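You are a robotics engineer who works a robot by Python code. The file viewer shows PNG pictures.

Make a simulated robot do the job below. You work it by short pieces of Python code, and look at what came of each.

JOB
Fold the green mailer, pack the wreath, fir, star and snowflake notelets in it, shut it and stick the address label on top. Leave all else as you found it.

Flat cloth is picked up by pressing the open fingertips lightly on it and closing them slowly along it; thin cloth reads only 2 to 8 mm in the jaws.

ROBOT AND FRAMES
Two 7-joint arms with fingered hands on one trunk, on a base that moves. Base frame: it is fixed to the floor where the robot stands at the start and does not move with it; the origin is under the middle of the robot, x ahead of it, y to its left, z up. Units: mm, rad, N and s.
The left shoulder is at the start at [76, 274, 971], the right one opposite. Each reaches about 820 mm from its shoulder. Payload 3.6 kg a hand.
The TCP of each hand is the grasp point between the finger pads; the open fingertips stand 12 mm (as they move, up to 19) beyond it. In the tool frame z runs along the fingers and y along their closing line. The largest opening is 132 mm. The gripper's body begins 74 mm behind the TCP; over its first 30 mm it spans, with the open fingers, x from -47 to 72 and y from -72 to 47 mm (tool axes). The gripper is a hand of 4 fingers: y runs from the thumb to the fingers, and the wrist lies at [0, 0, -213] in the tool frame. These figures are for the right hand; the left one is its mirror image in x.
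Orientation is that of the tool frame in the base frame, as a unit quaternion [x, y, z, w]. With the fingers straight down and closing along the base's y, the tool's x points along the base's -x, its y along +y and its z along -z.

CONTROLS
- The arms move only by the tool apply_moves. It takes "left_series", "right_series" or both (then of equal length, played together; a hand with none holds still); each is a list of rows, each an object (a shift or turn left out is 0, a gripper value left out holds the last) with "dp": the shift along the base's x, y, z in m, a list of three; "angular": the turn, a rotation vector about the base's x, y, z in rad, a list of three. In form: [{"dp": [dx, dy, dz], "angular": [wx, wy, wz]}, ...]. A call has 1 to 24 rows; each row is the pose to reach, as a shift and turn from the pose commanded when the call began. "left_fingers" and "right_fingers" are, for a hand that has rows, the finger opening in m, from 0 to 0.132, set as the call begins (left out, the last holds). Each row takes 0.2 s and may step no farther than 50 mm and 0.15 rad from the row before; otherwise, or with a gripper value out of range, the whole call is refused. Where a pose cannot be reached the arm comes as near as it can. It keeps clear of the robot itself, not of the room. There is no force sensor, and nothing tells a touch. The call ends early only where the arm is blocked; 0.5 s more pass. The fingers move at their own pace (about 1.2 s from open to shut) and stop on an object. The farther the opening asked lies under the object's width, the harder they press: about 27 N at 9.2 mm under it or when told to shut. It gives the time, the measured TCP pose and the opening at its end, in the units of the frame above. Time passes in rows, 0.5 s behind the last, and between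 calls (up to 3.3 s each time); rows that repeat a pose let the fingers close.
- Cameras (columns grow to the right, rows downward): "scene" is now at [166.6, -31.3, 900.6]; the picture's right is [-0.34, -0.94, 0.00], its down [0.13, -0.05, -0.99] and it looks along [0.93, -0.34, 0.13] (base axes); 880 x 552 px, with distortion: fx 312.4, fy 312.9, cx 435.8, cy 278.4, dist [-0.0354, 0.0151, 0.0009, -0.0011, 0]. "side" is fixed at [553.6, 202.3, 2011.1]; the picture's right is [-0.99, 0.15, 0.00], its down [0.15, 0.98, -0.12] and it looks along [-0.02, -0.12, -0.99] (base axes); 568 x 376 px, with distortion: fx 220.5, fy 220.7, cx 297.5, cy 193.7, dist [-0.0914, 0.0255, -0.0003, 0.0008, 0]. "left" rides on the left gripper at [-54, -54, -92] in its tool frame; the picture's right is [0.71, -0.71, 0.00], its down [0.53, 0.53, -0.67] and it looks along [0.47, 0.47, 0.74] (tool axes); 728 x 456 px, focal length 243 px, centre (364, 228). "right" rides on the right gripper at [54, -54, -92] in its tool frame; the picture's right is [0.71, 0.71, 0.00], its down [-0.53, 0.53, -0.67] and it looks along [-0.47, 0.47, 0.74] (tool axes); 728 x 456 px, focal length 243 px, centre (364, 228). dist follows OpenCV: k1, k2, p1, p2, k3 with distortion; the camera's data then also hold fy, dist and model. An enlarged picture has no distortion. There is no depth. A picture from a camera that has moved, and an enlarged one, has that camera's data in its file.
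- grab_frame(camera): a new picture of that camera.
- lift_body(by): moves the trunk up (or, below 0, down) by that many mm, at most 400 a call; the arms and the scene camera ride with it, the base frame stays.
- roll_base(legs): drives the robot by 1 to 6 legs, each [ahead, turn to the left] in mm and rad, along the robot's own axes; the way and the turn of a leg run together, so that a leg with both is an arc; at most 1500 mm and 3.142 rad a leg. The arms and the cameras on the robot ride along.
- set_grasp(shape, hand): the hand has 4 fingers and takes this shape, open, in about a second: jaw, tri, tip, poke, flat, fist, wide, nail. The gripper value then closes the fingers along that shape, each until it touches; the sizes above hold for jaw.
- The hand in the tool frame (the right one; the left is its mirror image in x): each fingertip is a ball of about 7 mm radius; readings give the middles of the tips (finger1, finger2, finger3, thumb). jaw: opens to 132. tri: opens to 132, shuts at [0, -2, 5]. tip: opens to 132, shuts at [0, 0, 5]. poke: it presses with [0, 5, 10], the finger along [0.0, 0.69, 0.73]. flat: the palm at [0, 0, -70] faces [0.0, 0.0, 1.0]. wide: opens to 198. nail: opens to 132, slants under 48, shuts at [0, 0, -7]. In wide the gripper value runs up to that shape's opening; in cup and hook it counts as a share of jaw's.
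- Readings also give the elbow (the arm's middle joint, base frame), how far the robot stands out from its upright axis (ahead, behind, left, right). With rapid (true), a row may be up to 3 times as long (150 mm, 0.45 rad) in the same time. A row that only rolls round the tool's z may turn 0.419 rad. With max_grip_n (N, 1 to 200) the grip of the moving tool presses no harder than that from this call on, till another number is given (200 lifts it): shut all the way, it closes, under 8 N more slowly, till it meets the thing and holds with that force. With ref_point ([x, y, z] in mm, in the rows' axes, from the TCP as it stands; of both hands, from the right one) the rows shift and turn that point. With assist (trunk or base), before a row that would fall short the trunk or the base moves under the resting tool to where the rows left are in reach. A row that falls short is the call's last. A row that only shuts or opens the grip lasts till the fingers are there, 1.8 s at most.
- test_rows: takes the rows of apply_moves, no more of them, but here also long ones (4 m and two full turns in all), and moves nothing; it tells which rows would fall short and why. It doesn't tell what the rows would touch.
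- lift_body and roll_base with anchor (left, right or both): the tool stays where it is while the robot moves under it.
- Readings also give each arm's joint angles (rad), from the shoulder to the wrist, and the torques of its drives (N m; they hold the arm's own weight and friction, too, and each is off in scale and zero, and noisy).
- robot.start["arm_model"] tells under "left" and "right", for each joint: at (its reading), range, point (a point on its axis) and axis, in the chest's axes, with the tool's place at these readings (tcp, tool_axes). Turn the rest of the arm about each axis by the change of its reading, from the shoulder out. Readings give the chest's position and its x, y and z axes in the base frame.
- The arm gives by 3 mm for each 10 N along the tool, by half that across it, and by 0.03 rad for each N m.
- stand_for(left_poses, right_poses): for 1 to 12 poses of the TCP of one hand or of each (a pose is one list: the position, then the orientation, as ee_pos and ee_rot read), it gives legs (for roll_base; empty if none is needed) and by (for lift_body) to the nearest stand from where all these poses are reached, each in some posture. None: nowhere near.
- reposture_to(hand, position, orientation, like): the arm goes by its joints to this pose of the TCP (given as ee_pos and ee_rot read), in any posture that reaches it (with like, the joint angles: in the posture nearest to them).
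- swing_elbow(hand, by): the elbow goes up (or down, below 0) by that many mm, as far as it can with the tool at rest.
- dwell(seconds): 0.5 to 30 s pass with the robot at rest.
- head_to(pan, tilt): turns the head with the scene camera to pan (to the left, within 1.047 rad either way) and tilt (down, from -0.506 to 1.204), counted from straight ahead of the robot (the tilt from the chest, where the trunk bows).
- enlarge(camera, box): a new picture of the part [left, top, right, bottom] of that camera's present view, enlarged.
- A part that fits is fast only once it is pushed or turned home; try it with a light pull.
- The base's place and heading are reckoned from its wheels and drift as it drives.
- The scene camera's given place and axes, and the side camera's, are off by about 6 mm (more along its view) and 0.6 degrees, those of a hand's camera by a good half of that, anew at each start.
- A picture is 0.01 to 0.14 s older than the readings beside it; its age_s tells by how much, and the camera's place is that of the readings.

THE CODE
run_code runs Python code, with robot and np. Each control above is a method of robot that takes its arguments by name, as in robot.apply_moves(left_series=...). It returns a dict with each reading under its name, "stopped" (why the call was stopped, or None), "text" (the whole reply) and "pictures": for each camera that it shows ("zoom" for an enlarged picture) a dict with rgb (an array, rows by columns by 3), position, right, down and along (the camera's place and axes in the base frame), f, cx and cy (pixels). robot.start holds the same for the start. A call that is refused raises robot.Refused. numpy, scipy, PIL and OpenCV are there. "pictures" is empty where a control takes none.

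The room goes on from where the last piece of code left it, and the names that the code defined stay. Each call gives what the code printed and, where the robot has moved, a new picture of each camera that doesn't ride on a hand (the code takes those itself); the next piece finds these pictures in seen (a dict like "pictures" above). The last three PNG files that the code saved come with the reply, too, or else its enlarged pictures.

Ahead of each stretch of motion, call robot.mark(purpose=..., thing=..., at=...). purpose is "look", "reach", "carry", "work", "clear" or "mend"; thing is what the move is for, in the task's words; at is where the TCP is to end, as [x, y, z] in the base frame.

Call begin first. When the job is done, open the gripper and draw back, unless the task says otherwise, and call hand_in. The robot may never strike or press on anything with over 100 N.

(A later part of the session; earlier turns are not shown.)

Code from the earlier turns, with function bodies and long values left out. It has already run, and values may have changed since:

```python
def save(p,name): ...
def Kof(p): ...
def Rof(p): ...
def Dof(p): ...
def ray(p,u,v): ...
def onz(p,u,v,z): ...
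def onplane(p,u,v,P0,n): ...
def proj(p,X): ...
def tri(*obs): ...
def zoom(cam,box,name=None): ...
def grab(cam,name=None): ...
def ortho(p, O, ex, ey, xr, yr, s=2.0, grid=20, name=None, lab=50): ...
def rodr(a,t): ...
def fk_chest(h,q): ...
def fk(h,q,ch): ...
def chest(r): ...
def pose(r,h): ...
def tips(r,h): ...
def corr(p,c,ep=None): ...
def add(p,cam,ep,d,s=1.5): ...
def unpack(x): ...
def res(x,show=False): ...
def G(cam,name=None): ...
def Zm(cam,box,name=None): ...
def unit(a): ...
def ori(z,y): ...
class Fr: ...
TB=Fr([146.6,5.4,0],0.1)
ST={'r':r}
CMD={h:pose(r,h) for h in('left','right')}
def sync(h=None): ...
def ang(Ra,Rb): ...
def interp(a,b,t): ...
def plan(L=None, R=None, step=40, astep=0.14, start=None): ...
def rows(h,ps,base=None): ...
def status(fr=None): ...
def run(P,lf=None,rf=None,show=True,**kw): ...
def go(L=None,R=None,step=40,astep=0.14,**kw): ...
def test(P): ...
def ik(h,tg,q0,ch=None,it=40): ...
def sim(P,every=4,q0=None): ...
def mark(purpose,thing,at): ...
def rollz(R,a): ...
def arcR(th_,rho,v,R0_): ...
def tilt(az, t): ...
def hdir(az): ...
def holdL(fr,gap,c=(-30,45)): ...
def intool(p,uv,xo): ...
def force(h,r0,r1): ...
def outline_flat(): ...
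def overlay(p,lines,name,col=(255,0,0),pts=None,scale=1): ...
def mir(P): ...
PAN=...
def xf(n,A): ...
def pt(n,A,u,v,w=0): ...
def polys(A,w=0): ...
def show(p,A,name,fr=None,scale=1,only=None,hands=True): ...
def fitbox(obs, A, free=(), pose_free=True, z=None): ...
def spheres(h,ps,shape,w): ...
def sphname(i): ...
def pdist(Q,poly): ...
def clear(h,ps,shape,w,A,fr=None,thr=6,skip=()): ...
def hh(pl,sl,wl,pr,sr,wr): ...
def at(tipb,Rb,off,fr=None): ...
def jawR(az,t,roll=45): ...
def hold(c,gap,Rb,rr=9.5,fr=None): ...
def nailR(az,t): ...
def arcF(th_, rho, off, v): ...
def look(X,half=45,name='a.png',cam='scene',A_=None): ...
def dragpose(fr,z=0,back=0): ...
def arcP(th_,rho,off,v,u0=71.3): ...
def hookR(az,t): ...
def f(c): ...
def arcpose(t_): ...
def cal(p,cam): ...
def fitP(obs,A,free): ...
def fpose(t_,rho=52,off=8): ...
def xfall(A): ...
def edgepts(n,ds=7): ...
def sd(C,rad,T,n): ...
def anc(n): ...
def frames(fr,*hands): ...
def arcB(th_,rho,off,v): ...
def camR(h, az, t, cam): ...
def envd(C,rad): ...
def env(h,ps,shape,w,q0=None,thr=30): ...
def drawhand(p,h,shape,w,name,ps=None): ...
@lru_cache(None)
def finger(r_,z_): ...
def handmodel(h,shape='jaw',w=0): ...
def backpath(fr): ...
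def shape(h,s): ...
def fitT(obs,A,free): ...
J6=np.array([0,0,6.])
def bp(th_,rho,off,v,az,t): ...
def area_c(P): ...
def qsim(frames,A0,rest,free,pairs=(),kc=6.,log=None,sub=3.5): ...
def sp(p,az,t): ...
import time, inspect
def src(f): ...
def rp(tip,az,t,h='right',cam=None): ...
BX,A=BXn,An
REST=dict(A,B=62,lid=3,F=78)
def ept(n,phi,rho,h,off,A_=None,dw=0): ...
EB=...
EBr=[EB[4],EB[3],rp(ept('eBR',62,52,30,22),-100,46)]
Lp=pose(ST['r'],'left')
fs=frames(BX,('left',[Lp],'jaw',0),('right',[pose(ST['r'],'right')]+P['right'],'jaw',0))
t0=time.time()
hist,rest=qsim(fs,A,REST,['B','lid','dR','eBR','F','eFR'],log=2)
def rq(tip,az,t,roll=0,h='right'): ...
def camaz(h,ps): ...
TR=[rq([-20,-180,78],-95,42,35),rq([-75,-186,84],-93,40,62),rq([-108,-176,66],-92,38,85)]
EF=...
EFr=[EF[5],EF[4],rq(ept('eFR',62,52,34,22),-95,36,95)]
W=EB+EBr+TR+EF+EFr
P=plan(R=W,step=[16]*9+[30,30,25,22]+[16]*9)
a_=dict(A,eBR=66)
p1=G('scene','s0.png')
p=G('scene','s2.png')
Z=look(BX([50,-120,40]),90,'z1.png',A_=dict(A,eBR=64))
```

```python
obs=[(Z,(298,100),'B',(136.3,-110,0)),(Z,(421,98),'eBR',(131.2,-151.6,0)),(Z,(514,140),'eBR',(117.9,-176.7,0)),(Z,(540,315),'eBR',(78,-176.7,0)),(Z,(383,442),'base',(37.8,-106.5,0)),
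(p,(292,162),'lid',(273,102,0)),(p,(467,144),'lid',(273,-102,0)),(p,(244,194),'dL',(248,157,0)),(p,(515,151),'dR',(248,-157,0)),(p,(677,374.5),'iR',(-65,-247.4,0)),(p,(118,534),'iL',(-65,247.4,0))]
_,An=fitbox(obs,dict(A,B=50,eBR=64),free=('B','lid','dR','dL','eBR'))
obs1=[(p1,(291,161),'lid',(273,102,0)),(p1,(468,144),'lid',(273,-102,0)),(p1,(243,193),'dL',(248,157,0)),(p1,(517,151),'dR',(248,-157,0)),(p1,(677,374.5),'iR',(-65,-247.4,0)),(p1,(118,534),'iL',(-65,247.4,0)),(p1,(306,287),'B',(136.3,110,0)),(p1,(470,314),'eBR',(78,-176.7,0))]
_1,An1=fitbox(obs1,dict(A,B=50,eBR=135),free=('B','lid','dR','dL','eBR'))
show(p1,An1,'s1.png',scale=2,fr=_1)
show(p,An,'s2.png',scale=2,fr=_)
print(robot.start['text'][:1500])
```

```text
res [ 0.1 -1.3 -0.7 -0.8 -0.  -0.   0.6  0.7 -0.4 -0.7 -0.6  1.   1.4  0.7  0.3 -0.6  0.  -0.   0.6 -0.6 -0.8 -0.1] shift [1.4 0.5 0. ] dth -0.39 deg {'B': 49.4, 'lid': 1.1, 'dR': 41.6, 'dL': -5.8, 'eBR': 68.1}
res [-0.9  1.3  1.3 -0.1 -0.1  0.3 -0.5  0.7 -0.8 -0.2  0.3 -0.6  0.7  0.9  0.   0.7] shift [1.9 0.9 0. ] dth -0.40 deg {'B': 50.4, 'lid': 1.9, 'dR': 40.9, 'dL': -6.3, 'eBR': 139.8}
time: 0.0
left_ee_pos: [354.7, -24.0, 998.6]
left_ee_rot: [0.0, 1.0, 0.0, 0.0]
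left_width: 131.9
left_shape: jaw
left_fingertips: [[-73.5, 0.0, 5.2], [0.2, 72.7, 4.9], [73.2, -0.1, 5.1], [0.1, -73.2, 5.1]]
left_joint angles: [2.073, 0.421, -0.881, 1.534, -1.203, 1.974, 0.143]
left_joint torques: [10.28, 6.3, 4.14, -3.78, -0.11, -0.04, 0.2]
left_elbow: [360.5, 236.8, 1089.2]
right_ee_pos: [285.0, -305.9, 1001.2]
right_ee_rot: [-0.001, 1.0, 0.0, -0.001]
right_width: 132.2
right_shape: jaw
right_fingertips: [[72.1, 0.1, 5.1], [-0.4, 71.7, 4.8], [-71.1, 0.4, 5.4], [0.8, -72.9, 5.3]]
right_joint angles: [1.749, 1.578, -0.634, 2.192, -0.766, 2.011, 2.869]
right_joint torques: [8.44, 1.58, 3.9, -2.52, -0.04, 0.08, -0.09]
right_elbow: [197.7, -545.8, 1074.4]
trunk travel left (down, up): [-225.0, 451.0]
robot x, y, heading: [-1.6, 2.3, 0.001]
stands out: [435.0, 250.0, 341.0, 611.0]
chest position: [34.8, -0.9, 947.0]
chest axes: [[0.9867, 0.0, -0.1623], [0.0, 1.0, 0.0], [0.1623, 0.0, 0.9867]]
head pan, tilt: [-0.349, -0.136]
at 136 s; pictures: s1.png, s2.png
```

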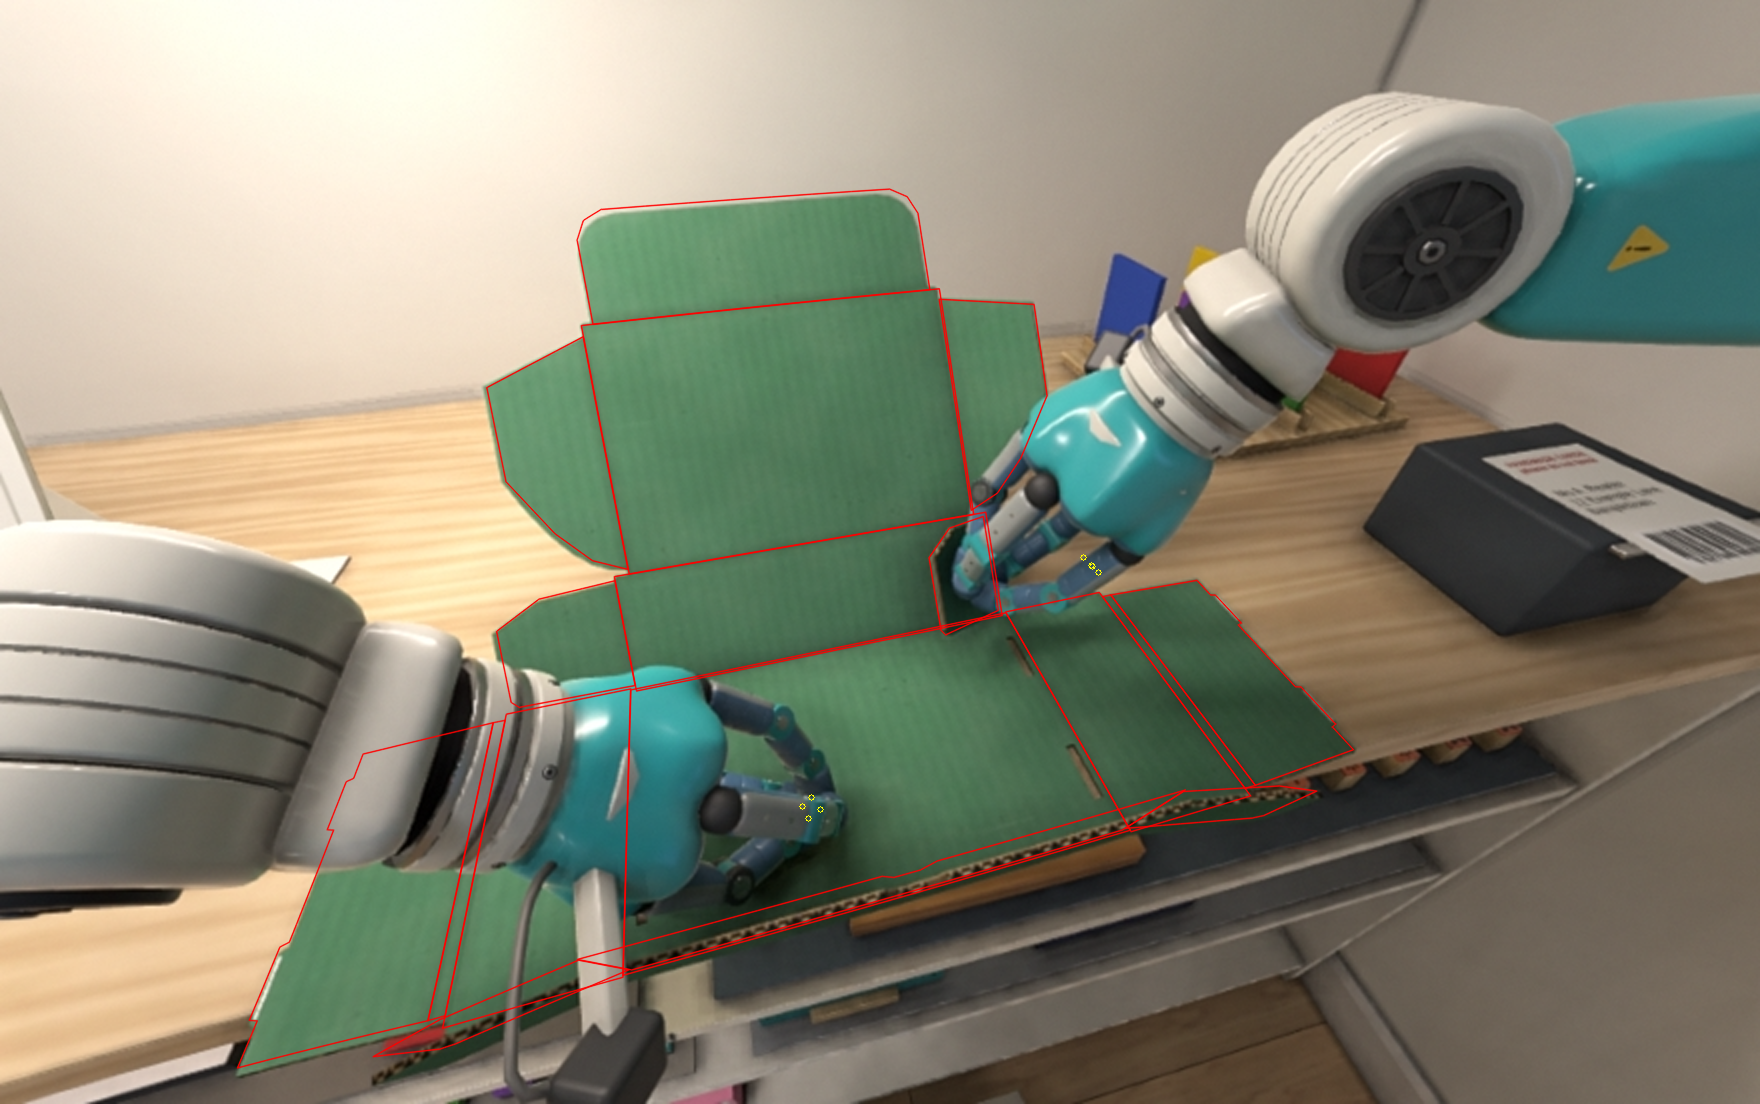

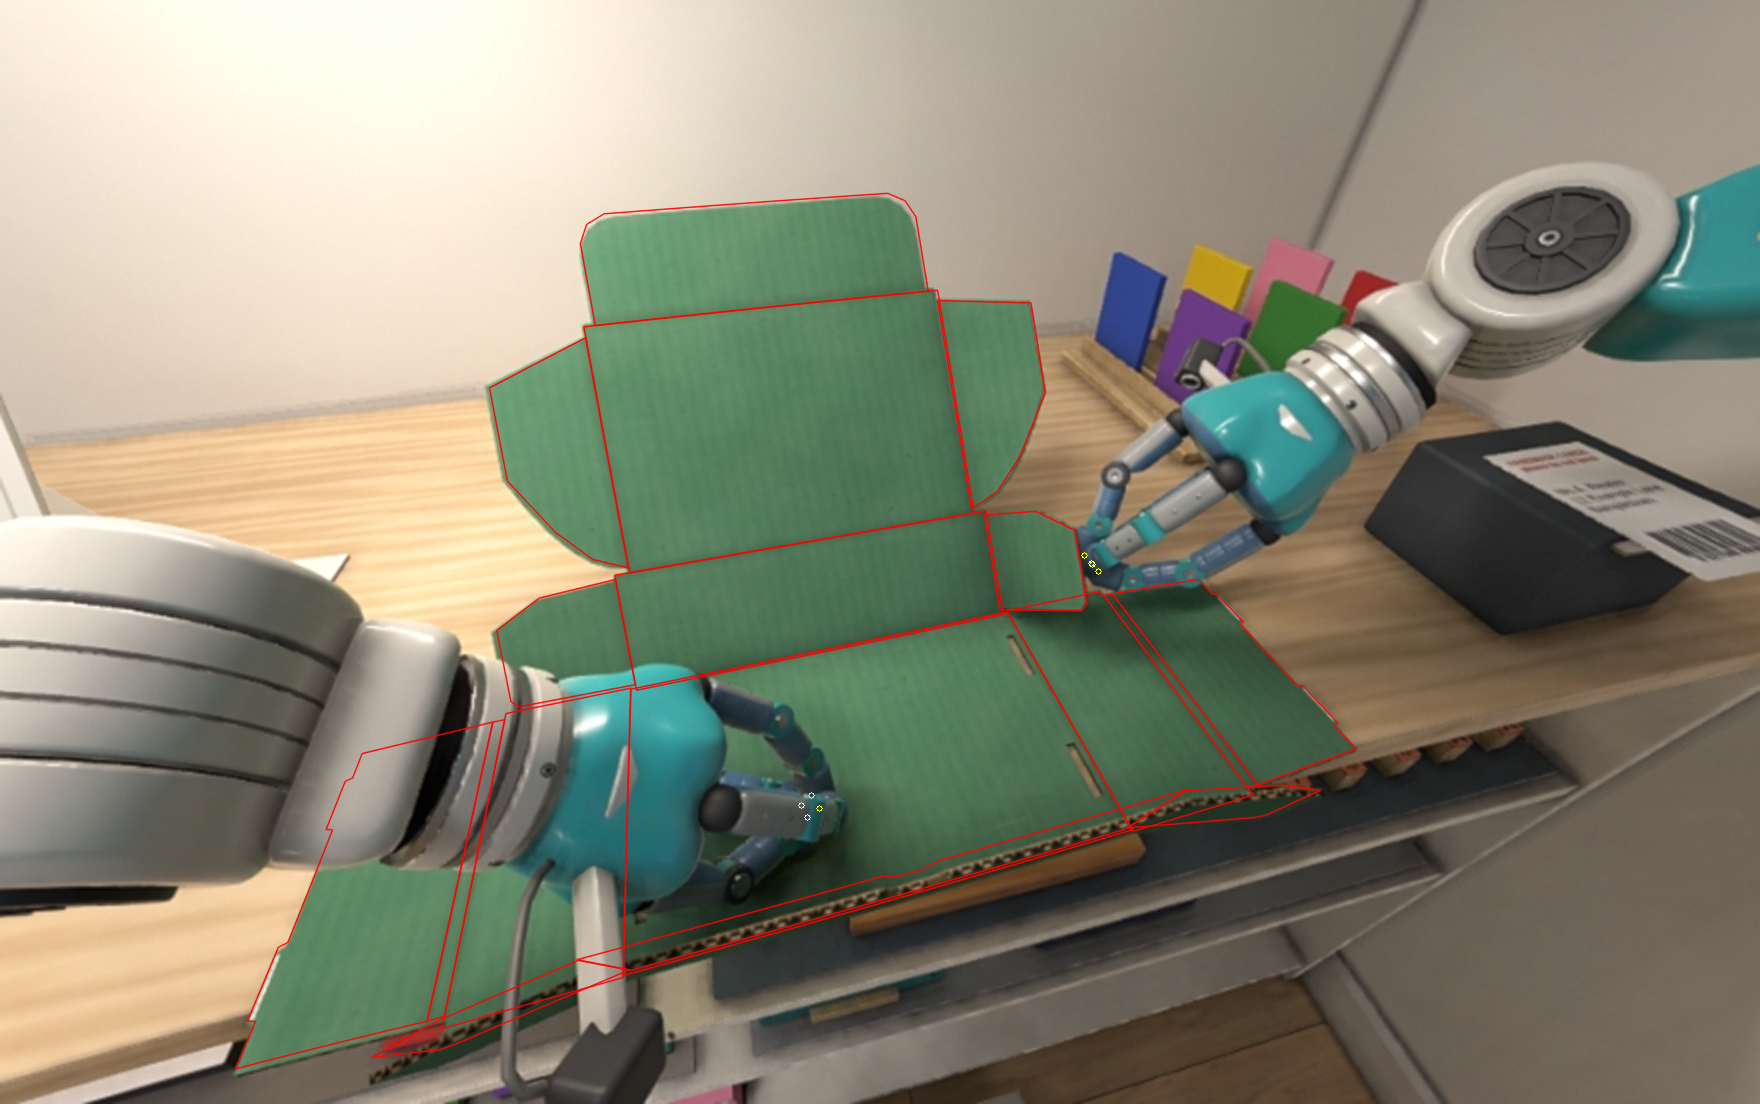

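```python
A=dict(A,B=49.4,lid=1.1,dR=41.6,dL=-5.8,eBR=68.1)
BX=Fr([(BX.O[0]+_.O[0])/2,(BX.O[1]+_.O[1])/2,BX.O[2]],(BX.th+_.th)/2)
print(TB.inv(BX.O),np.degrees(BX.th-TB.th))
def earpose(B_,ph,rho,h,gam,back=0,out=0,dn=0):
    a=dict(A,B=B_,eBR=ph); Re,te=xf('eBR',a); e1,d,n=Re[:,0],-Re[:,1],Re[:,2]
    g=np.radians(gam); z=-(np.cos(g)*e1+np.sin(g)*d); z=unit(z+np.tan(np.radians(out))*n)
    R=rollz(ori(z,n),np.radians(-45)); tip=pt('eBR',a,71.3+h,-110-rho,-1.5)-z*back-[0,0,dn]
    return at(tip,R,[0,0,5.2])
for gam in (8,15,22,30):
    e0=earpose(49.4,68.1,47,11,gam); e1_=earpose(88.5,118,47,11,gam,out=6)
    print(gam,'start',clear('right',e0,'jaw',11,A,thr=12,skip=('eBR',)),'end',clear('right',e1_,'jaw',11,dict(A,B=88.5,eBR=118),thr=12),hh(Lp,'jaw',0,e1_,'jaw',11),round(camaz('right',e0)),round(camaz('right',e1_)))
    print('   open',[clear('right',earpose(49.4,68.1,47,11,gam,back=b),'jaw',46,A,thr=7) for b in (0,25,50,70)])
```

```text
[332.1 -51.4 802.8] 2.64497476668445
8 start ['dR:body -11'] end ['base:f111 1', 'B:f35 2', 'lid:f34 4', 'eBR:f211 -0', 'dR:b 7', 'oR:th10 9', 'table:f111 4'] f28-f25 72 -73 -117
   open [['dR:body -11'], ['dR:b -13'], ['dR:b -14'], ['dR:b -13']]
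15 start ['dR:b -3'] end ['base:f111 0', 'B:f35 7', 'lid:f35 9', 'eBR:f211 -0', 'oR:th10 10', 'table:f111 3'] f29-f25 68 -73 -117
   open [['dR:b -3'], ['dR:b -6'], ['dR:b 0'], ['dR:th2 4']]
22 start ['dR:b 7'] end ['base:f111 -1', 'B:f35 12', 'eBR:f211 -0', 'oR:th11 11', 'table:f111 2'] f29-f25 65 -73 -116
   open [['dR:b 7'], [], [], []]
30 start [] end ['base:f111 -2', 'eBR:f211 -0', 'table:f111 1'] f29-f24 61 -73 -115
   open [[], [], [], []]
at 136 s; pictures: none, as the robot has not moved
```

```python
gam=22
g0=earpose(49.4,68.1,47,11,gam)
pre=earpose(49.4,68.1,47,11,gam,back=60)
mid=interp(CMD['right'],pre,0.55); mid=(mid[0]+BX.R@[-6,-14,8],mid[1])
Wa=[mid,pre,earpose(49.4,68.1,47,11,gam,back=30)]
P=plan(R=Wa,step=[20,20,15],astep=0.13)
print(len(P['right']))
for i,w in enumerate(P['right']): print(i,np.round(BX.inv(w[0])),clear('right',w,'jaw',min(46,20*(i+1)),A,thr=8))
q=env('right',P['right'],'jaw',46,thr=50)
Ws=[earpose(b,ph,47,11,gam) for b,ph in [(49.4,68.1),(58,80),(67,93),(76,106),(83,116),(88,122)]]
P2=plan(R=Ws,step=12,start={'right':Wa[-1]})
q=env('right',P2['right'],'jaw',11,q0=q,thr=50); print(q)
print(clear('right',Ws[-1],'jaw',11,dict(A,B=88,eBR=122),thr=15),hh(Lp,'jaw',0,Ws[-1],'jaw',11))
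test({'right':P['right']+P2['right']})
```

```text
14
0 [  57. -158.   52.] ['eBR:f310 -1']
1 [  57. -159.   57.] ['eBR:f311 -5']
2 [  57. -159.   62.] ['eBR:f311 -3']
3 [  57. -159.   67.] ['eBR:f311 -2']
4 [  57. -160.   72.] ['eBR:f311 -0']
5 [  57. -160.   77.] ['eBR:f311 3']
6 [  57. -160.   82.] ['eBR:f311 6']
7 [  59. -156.   85.] []
8 [  61. -151.   88.] []
9 [  63. -146.   90.] []
10 [  65. -141.   93.] []
11 [  67. -137.   96.] []
12 [  62. -135.   82.] []
13 [  57. -132.   68.] []
right ik err 0.0 joint margins [1.73, 1.18, 1.33, 0.58, 1.23, 0.48, 1.63] {'table': '29@0 f111'}
right ik err 0.1 joint margins [1.92, 0.96, 1.11, 0.55, 0.43, 0.36, 0.07] {'table': '3@11 f211'}
[ 1.   0.6 -1.5  2.  -2.4  1.6  2.9]
['base:f211 0', 'B:f35 6', 'lid:f35 8', 'eBR:f311 -0', 'oR:th11 14', 'table:f211 3'] f28-f24 59
every row is in reach
right fingertips at the last pose, as now bent (base frame): [[523.0, -94.0, 812.0], [524.0, -87.0, 812.0], [530.0, -91.0, 814.0], [529.0, -98.0, 814.0]]
at 136 s; pictures: scene, side
```

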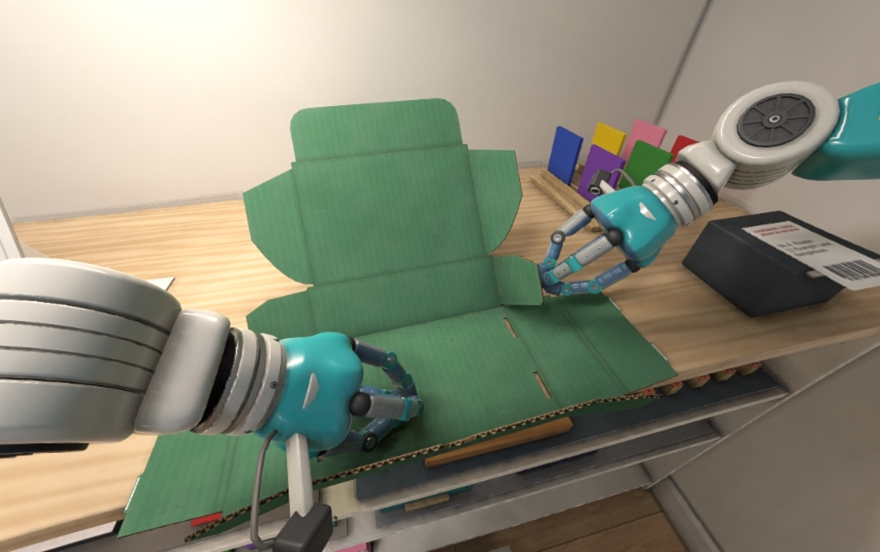

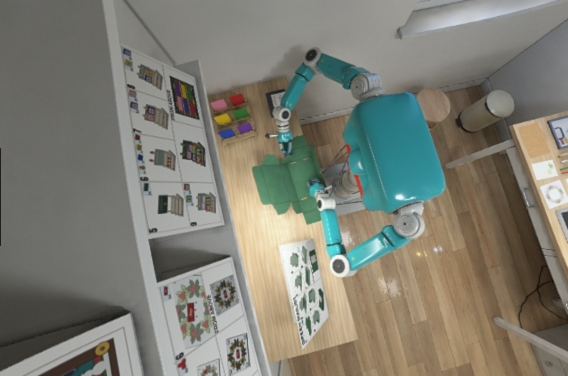

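```python
w0=interp(CMD['right'],pre,0.16); w0=(CMD['right'][0]+BX.R@[2,-15,10],w0[1])
mid=interp(CMD['right'],pre,0.55); mid=(mid[0]+BX.R@[-4,-16,8],mid[1])
Wa=[w0,mid,pre,earpose(49.4,68.1,47,11,gam,back=30)]
P=plan(R=Wa,step=[20,20,20,15],astep=0.14)
print([clear('right',w,'jaw',min(46,20*(i+1)),A,thr=5) for i,w in enumerate(P['right'])])
mark('reach','right back ear of the mailer',g0[0])
r=run(P,rf=46)
pr=G('right','r0.png')
show(pr,A,'r1.png',scale=2,only=('eBR','B','base','oR'))
Z=look(BX([50,-120,40]),70,'z1.png',A_=A)
```

```text
[[], [], ['eBR:f311 1'], ['eBR:f311 -1'], ['eBR:f311 2'], [], [], [], [], [], [], [], []]
L tcp [-26.8  32.9  14.6] err [-0.1 -1.5 14.8] aerr 0.019 w 0.0 q [0.94, 0.61, -1.6, 1.99, -2.6, 0.61, -1.87] elb [ 286.7  395.8 1068.1]
   tau [1.66, 4.52, -5.18, -6.53, 0.75, 2.61, 0.25]
R tcp [  57.8 -134.1   69.5] err [ 0.5 -1.7  1.5] aerr 0.004 w 46.1 q [1.05, 0.79, -1.22, 1.61, -1.51, 1.49, 1.38] elb [ 298.2 -438.1 1125. ]
   tau [15.98, 5.28, 6.73, 1.13, 0.15, 0.05, -0.08]
t 138.6 chest [149.8, 5.4, 1212.0] stopped None
at 139 s; pictures: scene, side, r0.png, r1.png, z1.png
```

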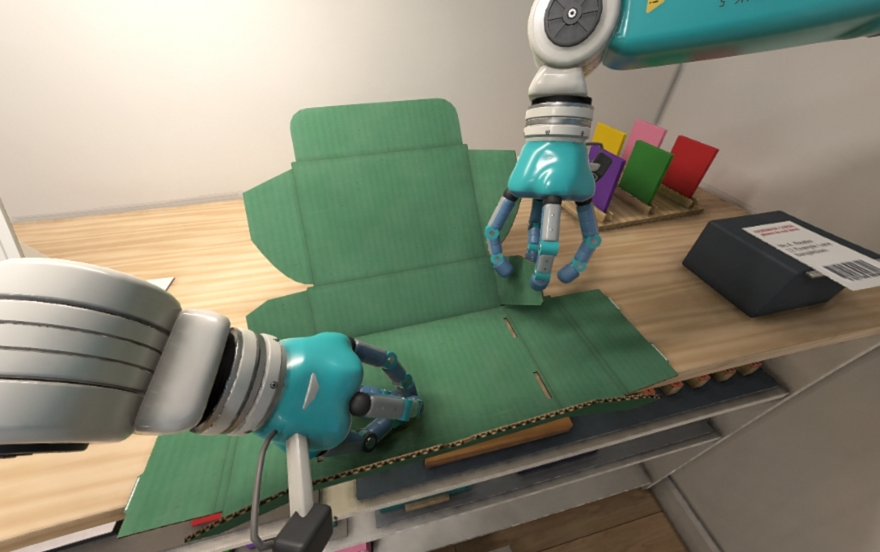

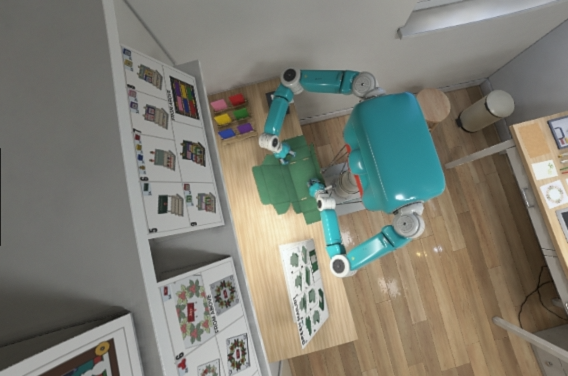

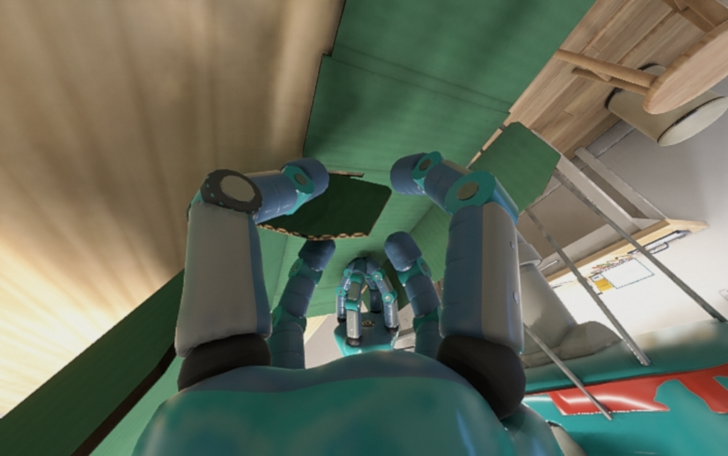

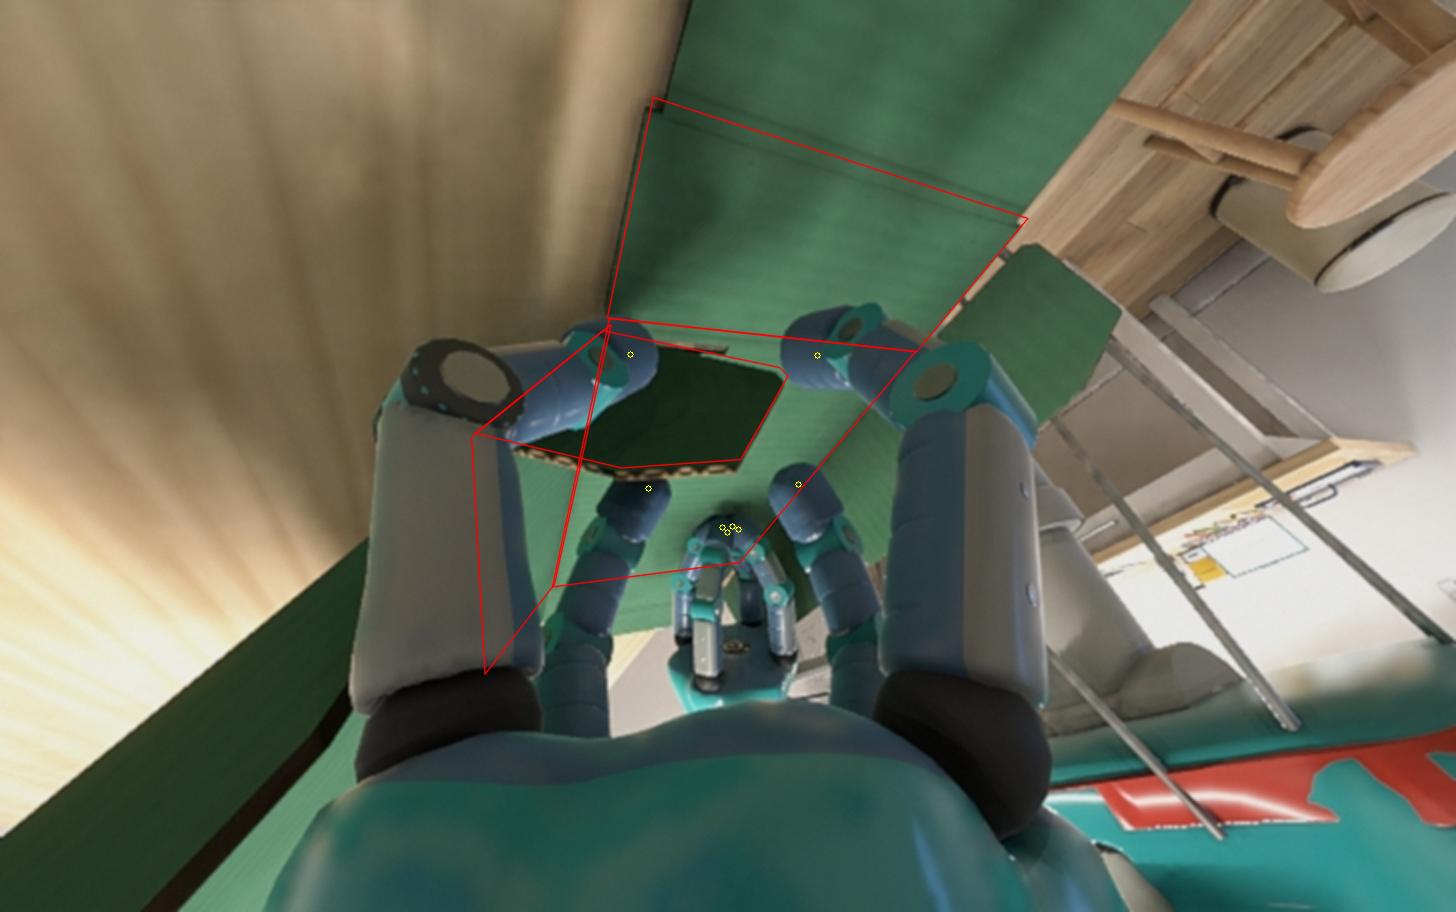

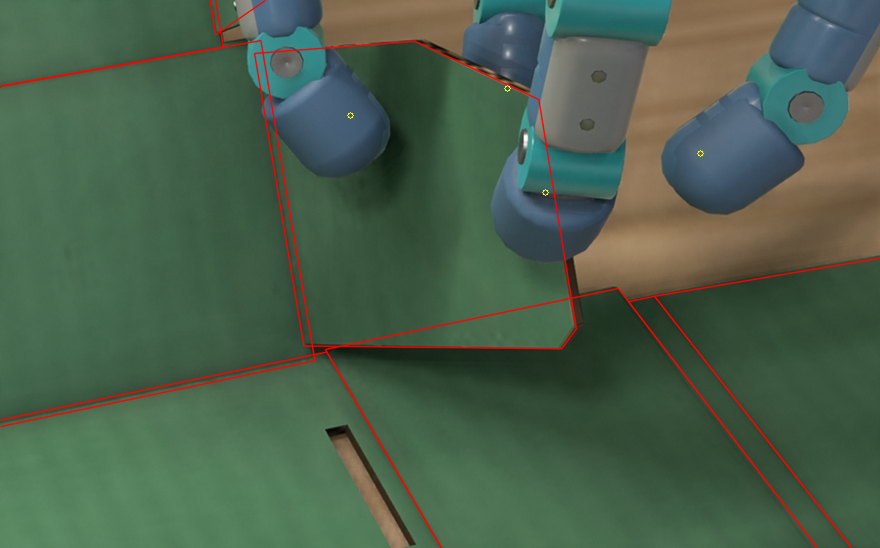

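```python
r=run(plan(R=[g0],step=12),rf=30,show=False)
r=run({'right':[g0]},rf=0)
print(r['right_fingertips'])
pr=G('right','r0.png')
show(pr,A,'r1.png',scale=2,only=('eBR','B','base','oR'))
Z=look(BX([50,-120,40]),70,'z1.png',A_=A)
Re,te=xf('eBR',A); print((BX.inv(tips(r,'right'))-te)@Re-[71.3,-110,-1.5])
```

```text
L tcp [-26.8  32.9  14.6] err [-0.1 -1.5 14.8] aerr 0.019 w 0.0 q [0.94, 0.61, -1.6, 1.99, -2.6, 0.61, -1.87] elb [ 286.7  395.8 1068.1]
   tau [1.54, 4.94, -4.95, -6.4, 0.73, 2.69, 0.27]
R tcp [  46.4 -129.    39.9] err [-0.7 -0.7 -0.2] aerr 0.006 w 2.8 q [1.01, 0.76, -1.25, 1.6, -1.55, 1.45, 1.38] elb [ 296.1 -429.5 1110.4]
   tau [15.66, 5.0, 6.41, 0.74, 0.24, 0.27, -0.15]
t 141.1 chest [149.9, 5.5, 1212.0] stopped None
[[8.0, 0.4, 4.9], [0.5, 6.1, 4.5], [-8.2, -0.1, 5.2], [0.0, -7.3, 5.0]]
[[  8.5 -53.3  -5.9]
 [  9.3 -52.3   3.4]
 [ 12.6 -42.3   5.2]
 [ 12.5 -42.9  -5.6]]
at 141 s; pictures: scene, side, r0.png, r1.png, z1.png
```

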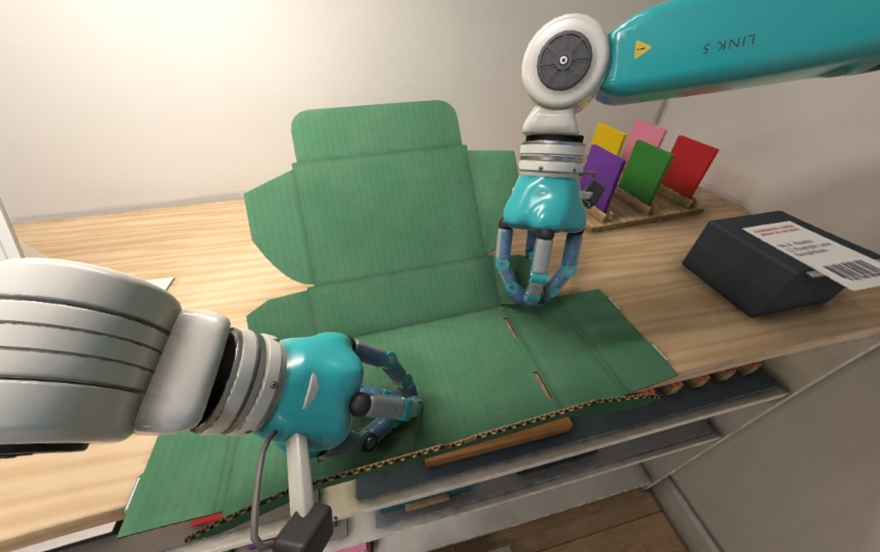

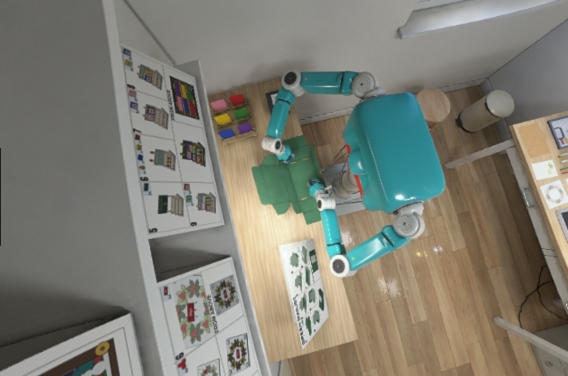

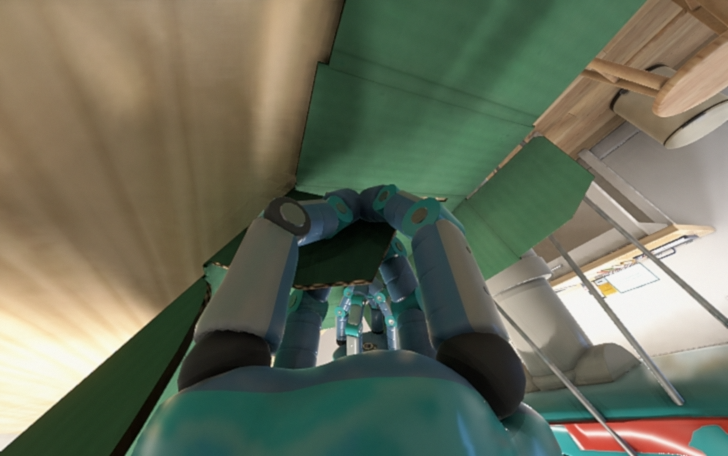

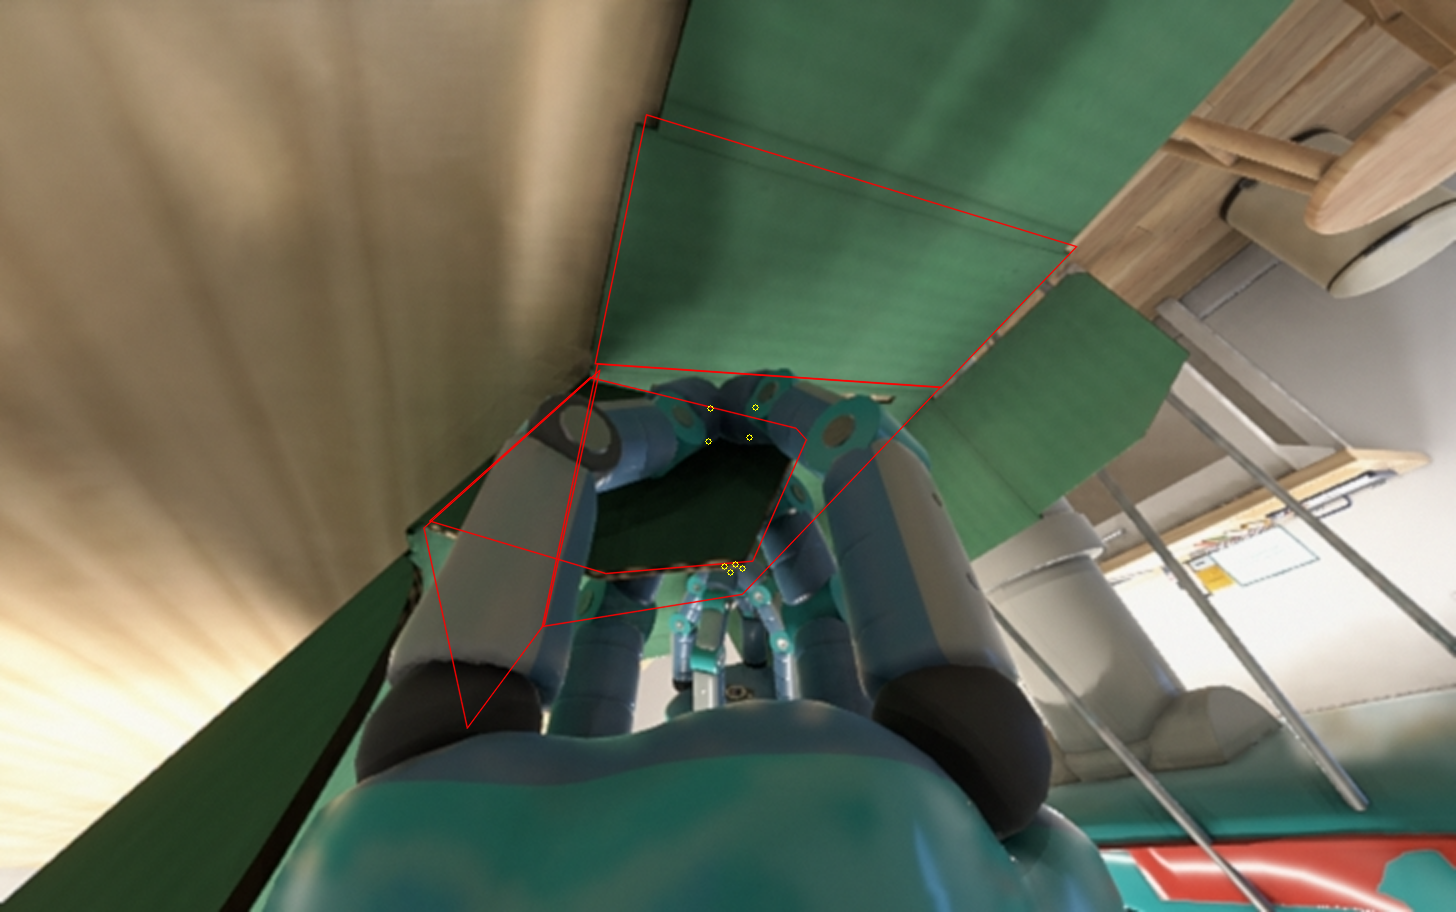

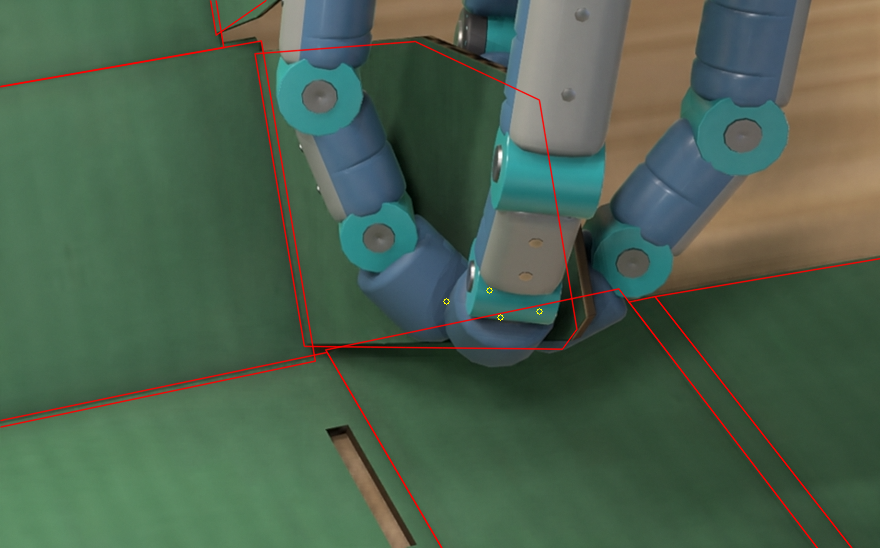

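```python
Ws=[earpose(b,ph,47,11,gam) for b,ph in [(58,79),(67,91),(76,103),(83,113)]]
mark('work','back wall of the mailer, by its right ear',Ws[-1][0])
r0=ST['r']
r=go(R=Ws,step=10)
print(r['right_fingertips'],force('right',r0,r))
A2=dict(A,B=83,eBR=113)
pr=G('right','r0.png')
p=G('scene'); show(p,A2,'s1.png',scale=2)
Z=look(BX([40,-90,20]),70,'z1.png',A_=A2)
```

```text
L tcp [-26.7  32.7  14.6] err [-0.1 -1.7 14.8] aerr 0.020 w 0.0 q [0.94, 0.61, -1.6, 1.98, -2.6, 0.61, -1.87] elb [ 286.7  395.8 1068.1]
   tau [1.51, 4.81, -5.42, -6.24, 0.81, 2.62, 0.27]
R tcp [ 28.5 -90.9  22.1] err [-0.  -0.   2.4] aerr 0.005 w 3.5 q [0.97, 0.62, -1.41, 2.0, -2.36, 1.6, 2.74] elb [ 297.7 -397.6 1076.4]
   tau [12.89, 2.97, 5.44, 0.92, -0.4, 0.3, -0.04]
t 143.3 chest [149.4, 5.4, 1212.2] stopped None
[[7.0, -0.3, 4.0], [0.6, 7.1, 4.1], [-6.9, 0.3, 5.2], [0.7, -5.9, 4.0]] [-1.  -1.6  5.8]
at 143 s; pictures: scene, side, r0.png, s1.png, z1.png
```

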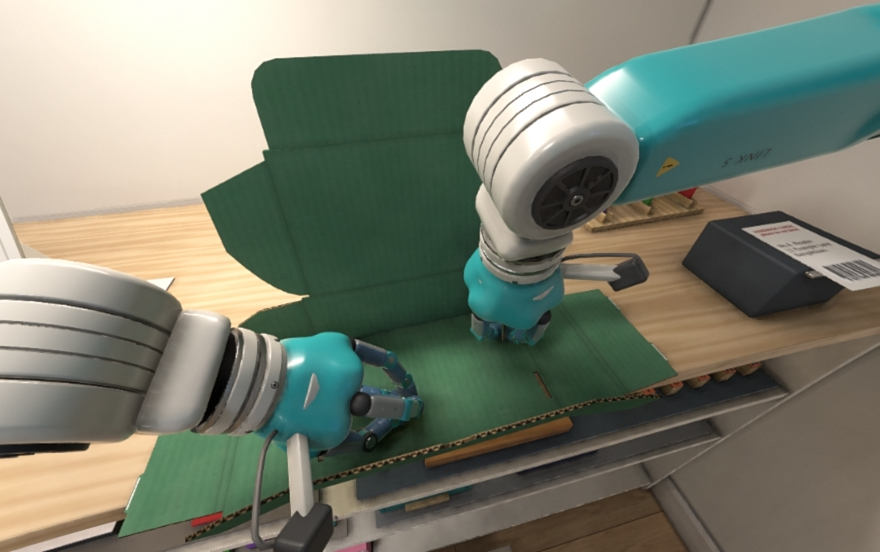

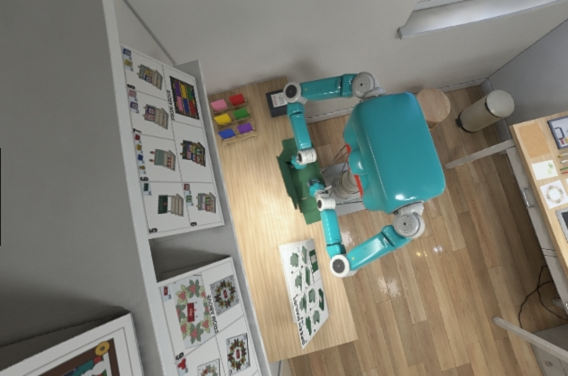

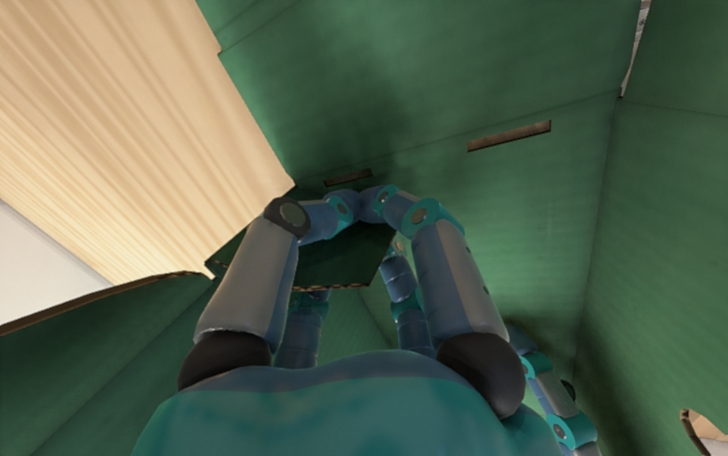

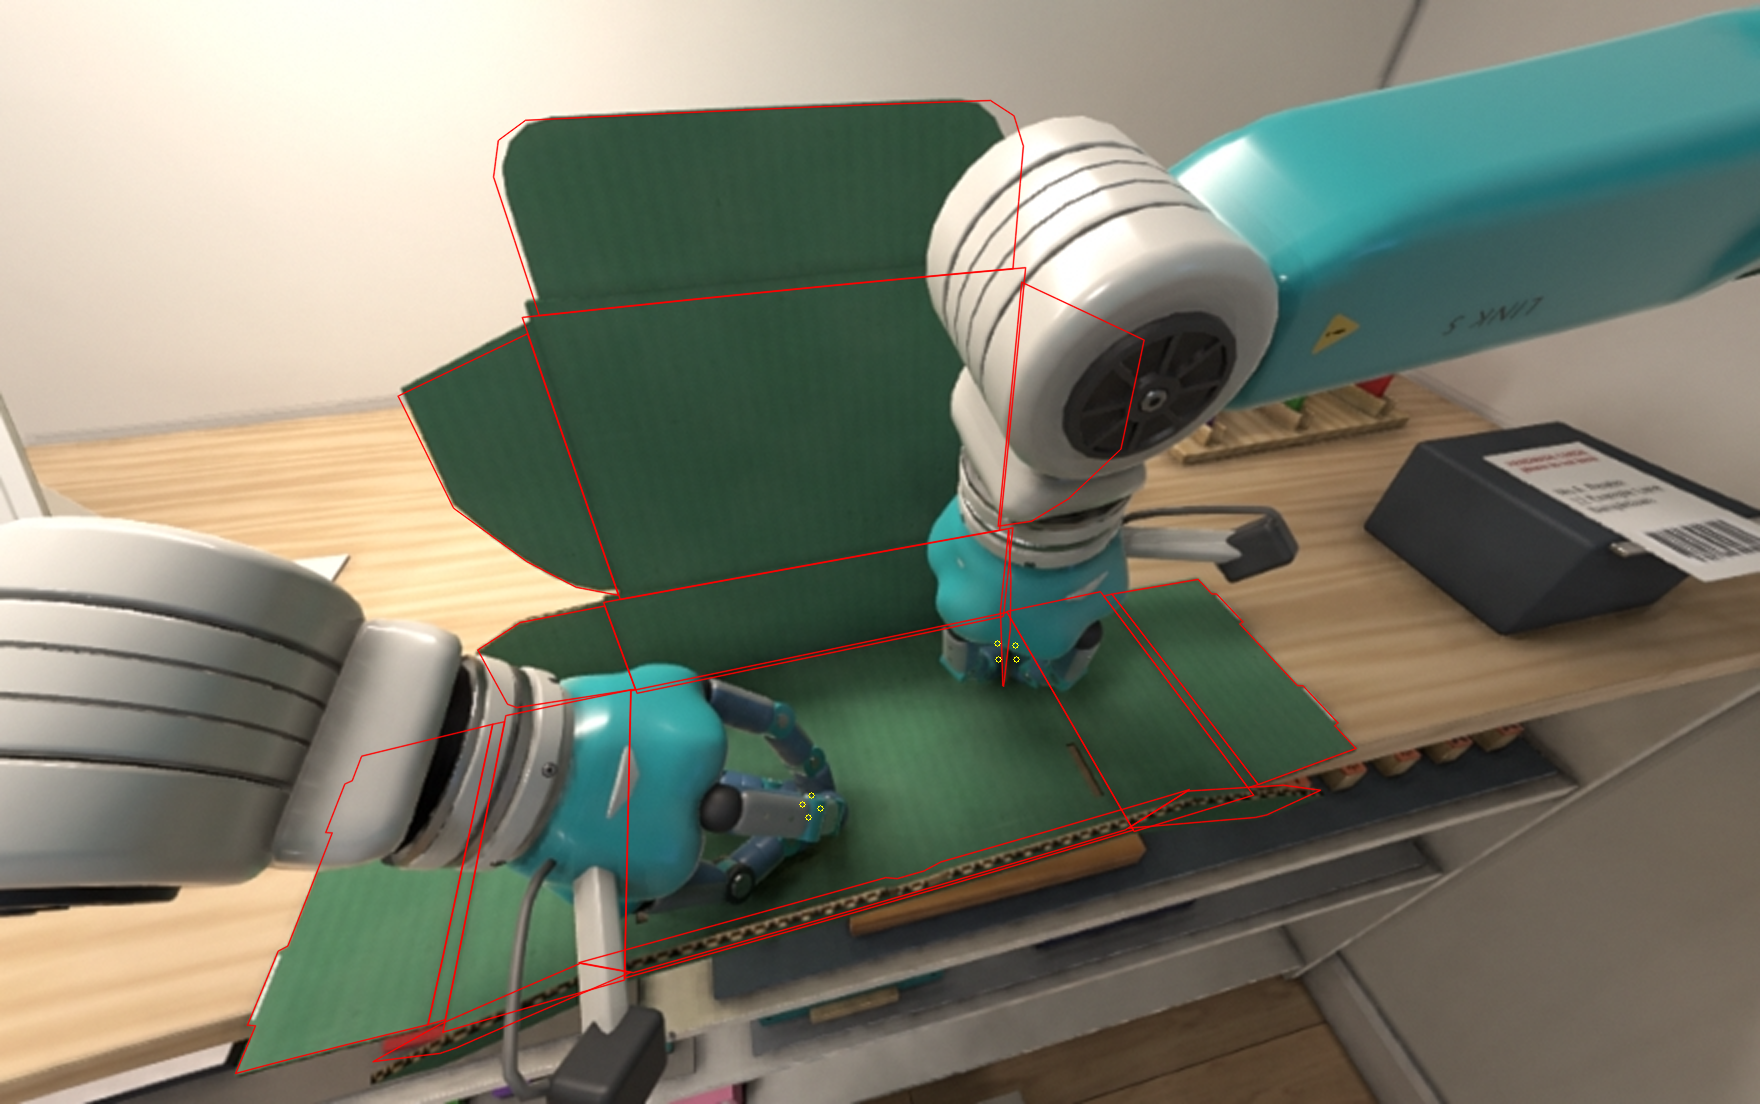

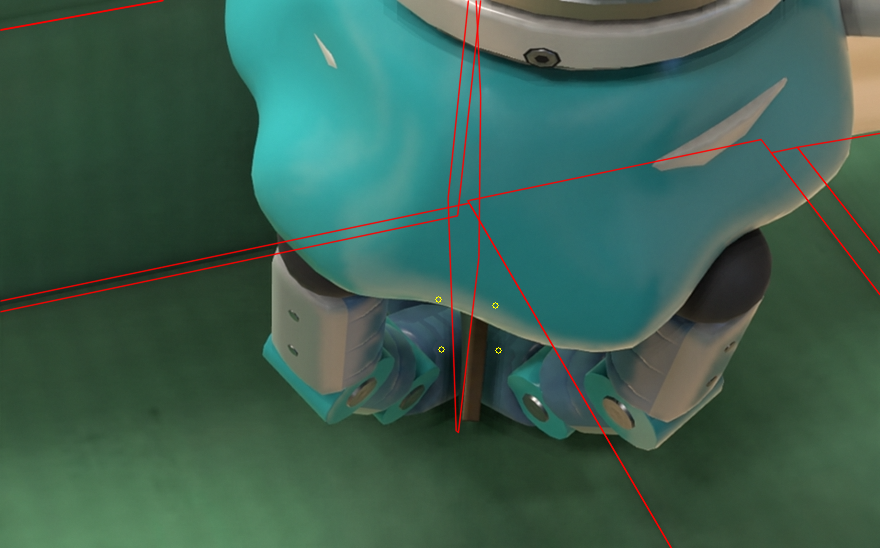

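```python
Wh=[earpose(88,118,47,11,gam),earpose(88,118,47,11,gam,dn=14)]
mark('work','hold the mailer and its back wall',Wh[-1][0])
r=go(R=Wh,step=7)
print(r['right_fingertips'],force('right',r0,r))
print(BX.inv(tips(r,'right')))
A2=dict(A,B=88,eBR=118)
pr=G('right','r0.png')
p=G('scene'); show(p,A2,'s1.png',scale=2)
pl=G('left','l0.png')
```

```text
L tcp [-26.8  32.7  14.6] err [-0.2 -1.7 14.8] aerr 0.024 w 0.0 q [0.94, 0.61, -1.6, 1.98, -2.6, 0.61, -1.87] elb [ 283.8  396.5 1063. ]
   tau [1.19, 4.87, -5.74, -4.76, 1.03, 2.52, 0.33]
R tcp [ 28.6 -86.3  11.7] err [-0.   0.7  9.9] aerr 0.020 w 4.0 q [0.94, 0.58, -1.44, 2.0, -2.5, 1.64, 2.86] elb [ 288.9 -386.5 1063.1]
   tau [5.77, 3.57, -1.18, -2.17, 0.89, -0.79, -0.22]
t 144.4 chest [148.9, 4.9, 1212.6] stopped None
[[7.0, -0.3, 4.0], [-0.2, 5.9, 3.9], [-6.9, 0.3, 5.2], [0.4, -7.4, 4.3]] [-2.  -1.8 29.4]
[[ 23.6 -89.5   6.3]
 [ 28.6 -81.5   6.6]
 [ 36.5 -84.8   8.5]
 [ 31.5 -94.1   9.5]]
at 144 s; pictures: scene, side, r0.png, s1.png, l0.png
```

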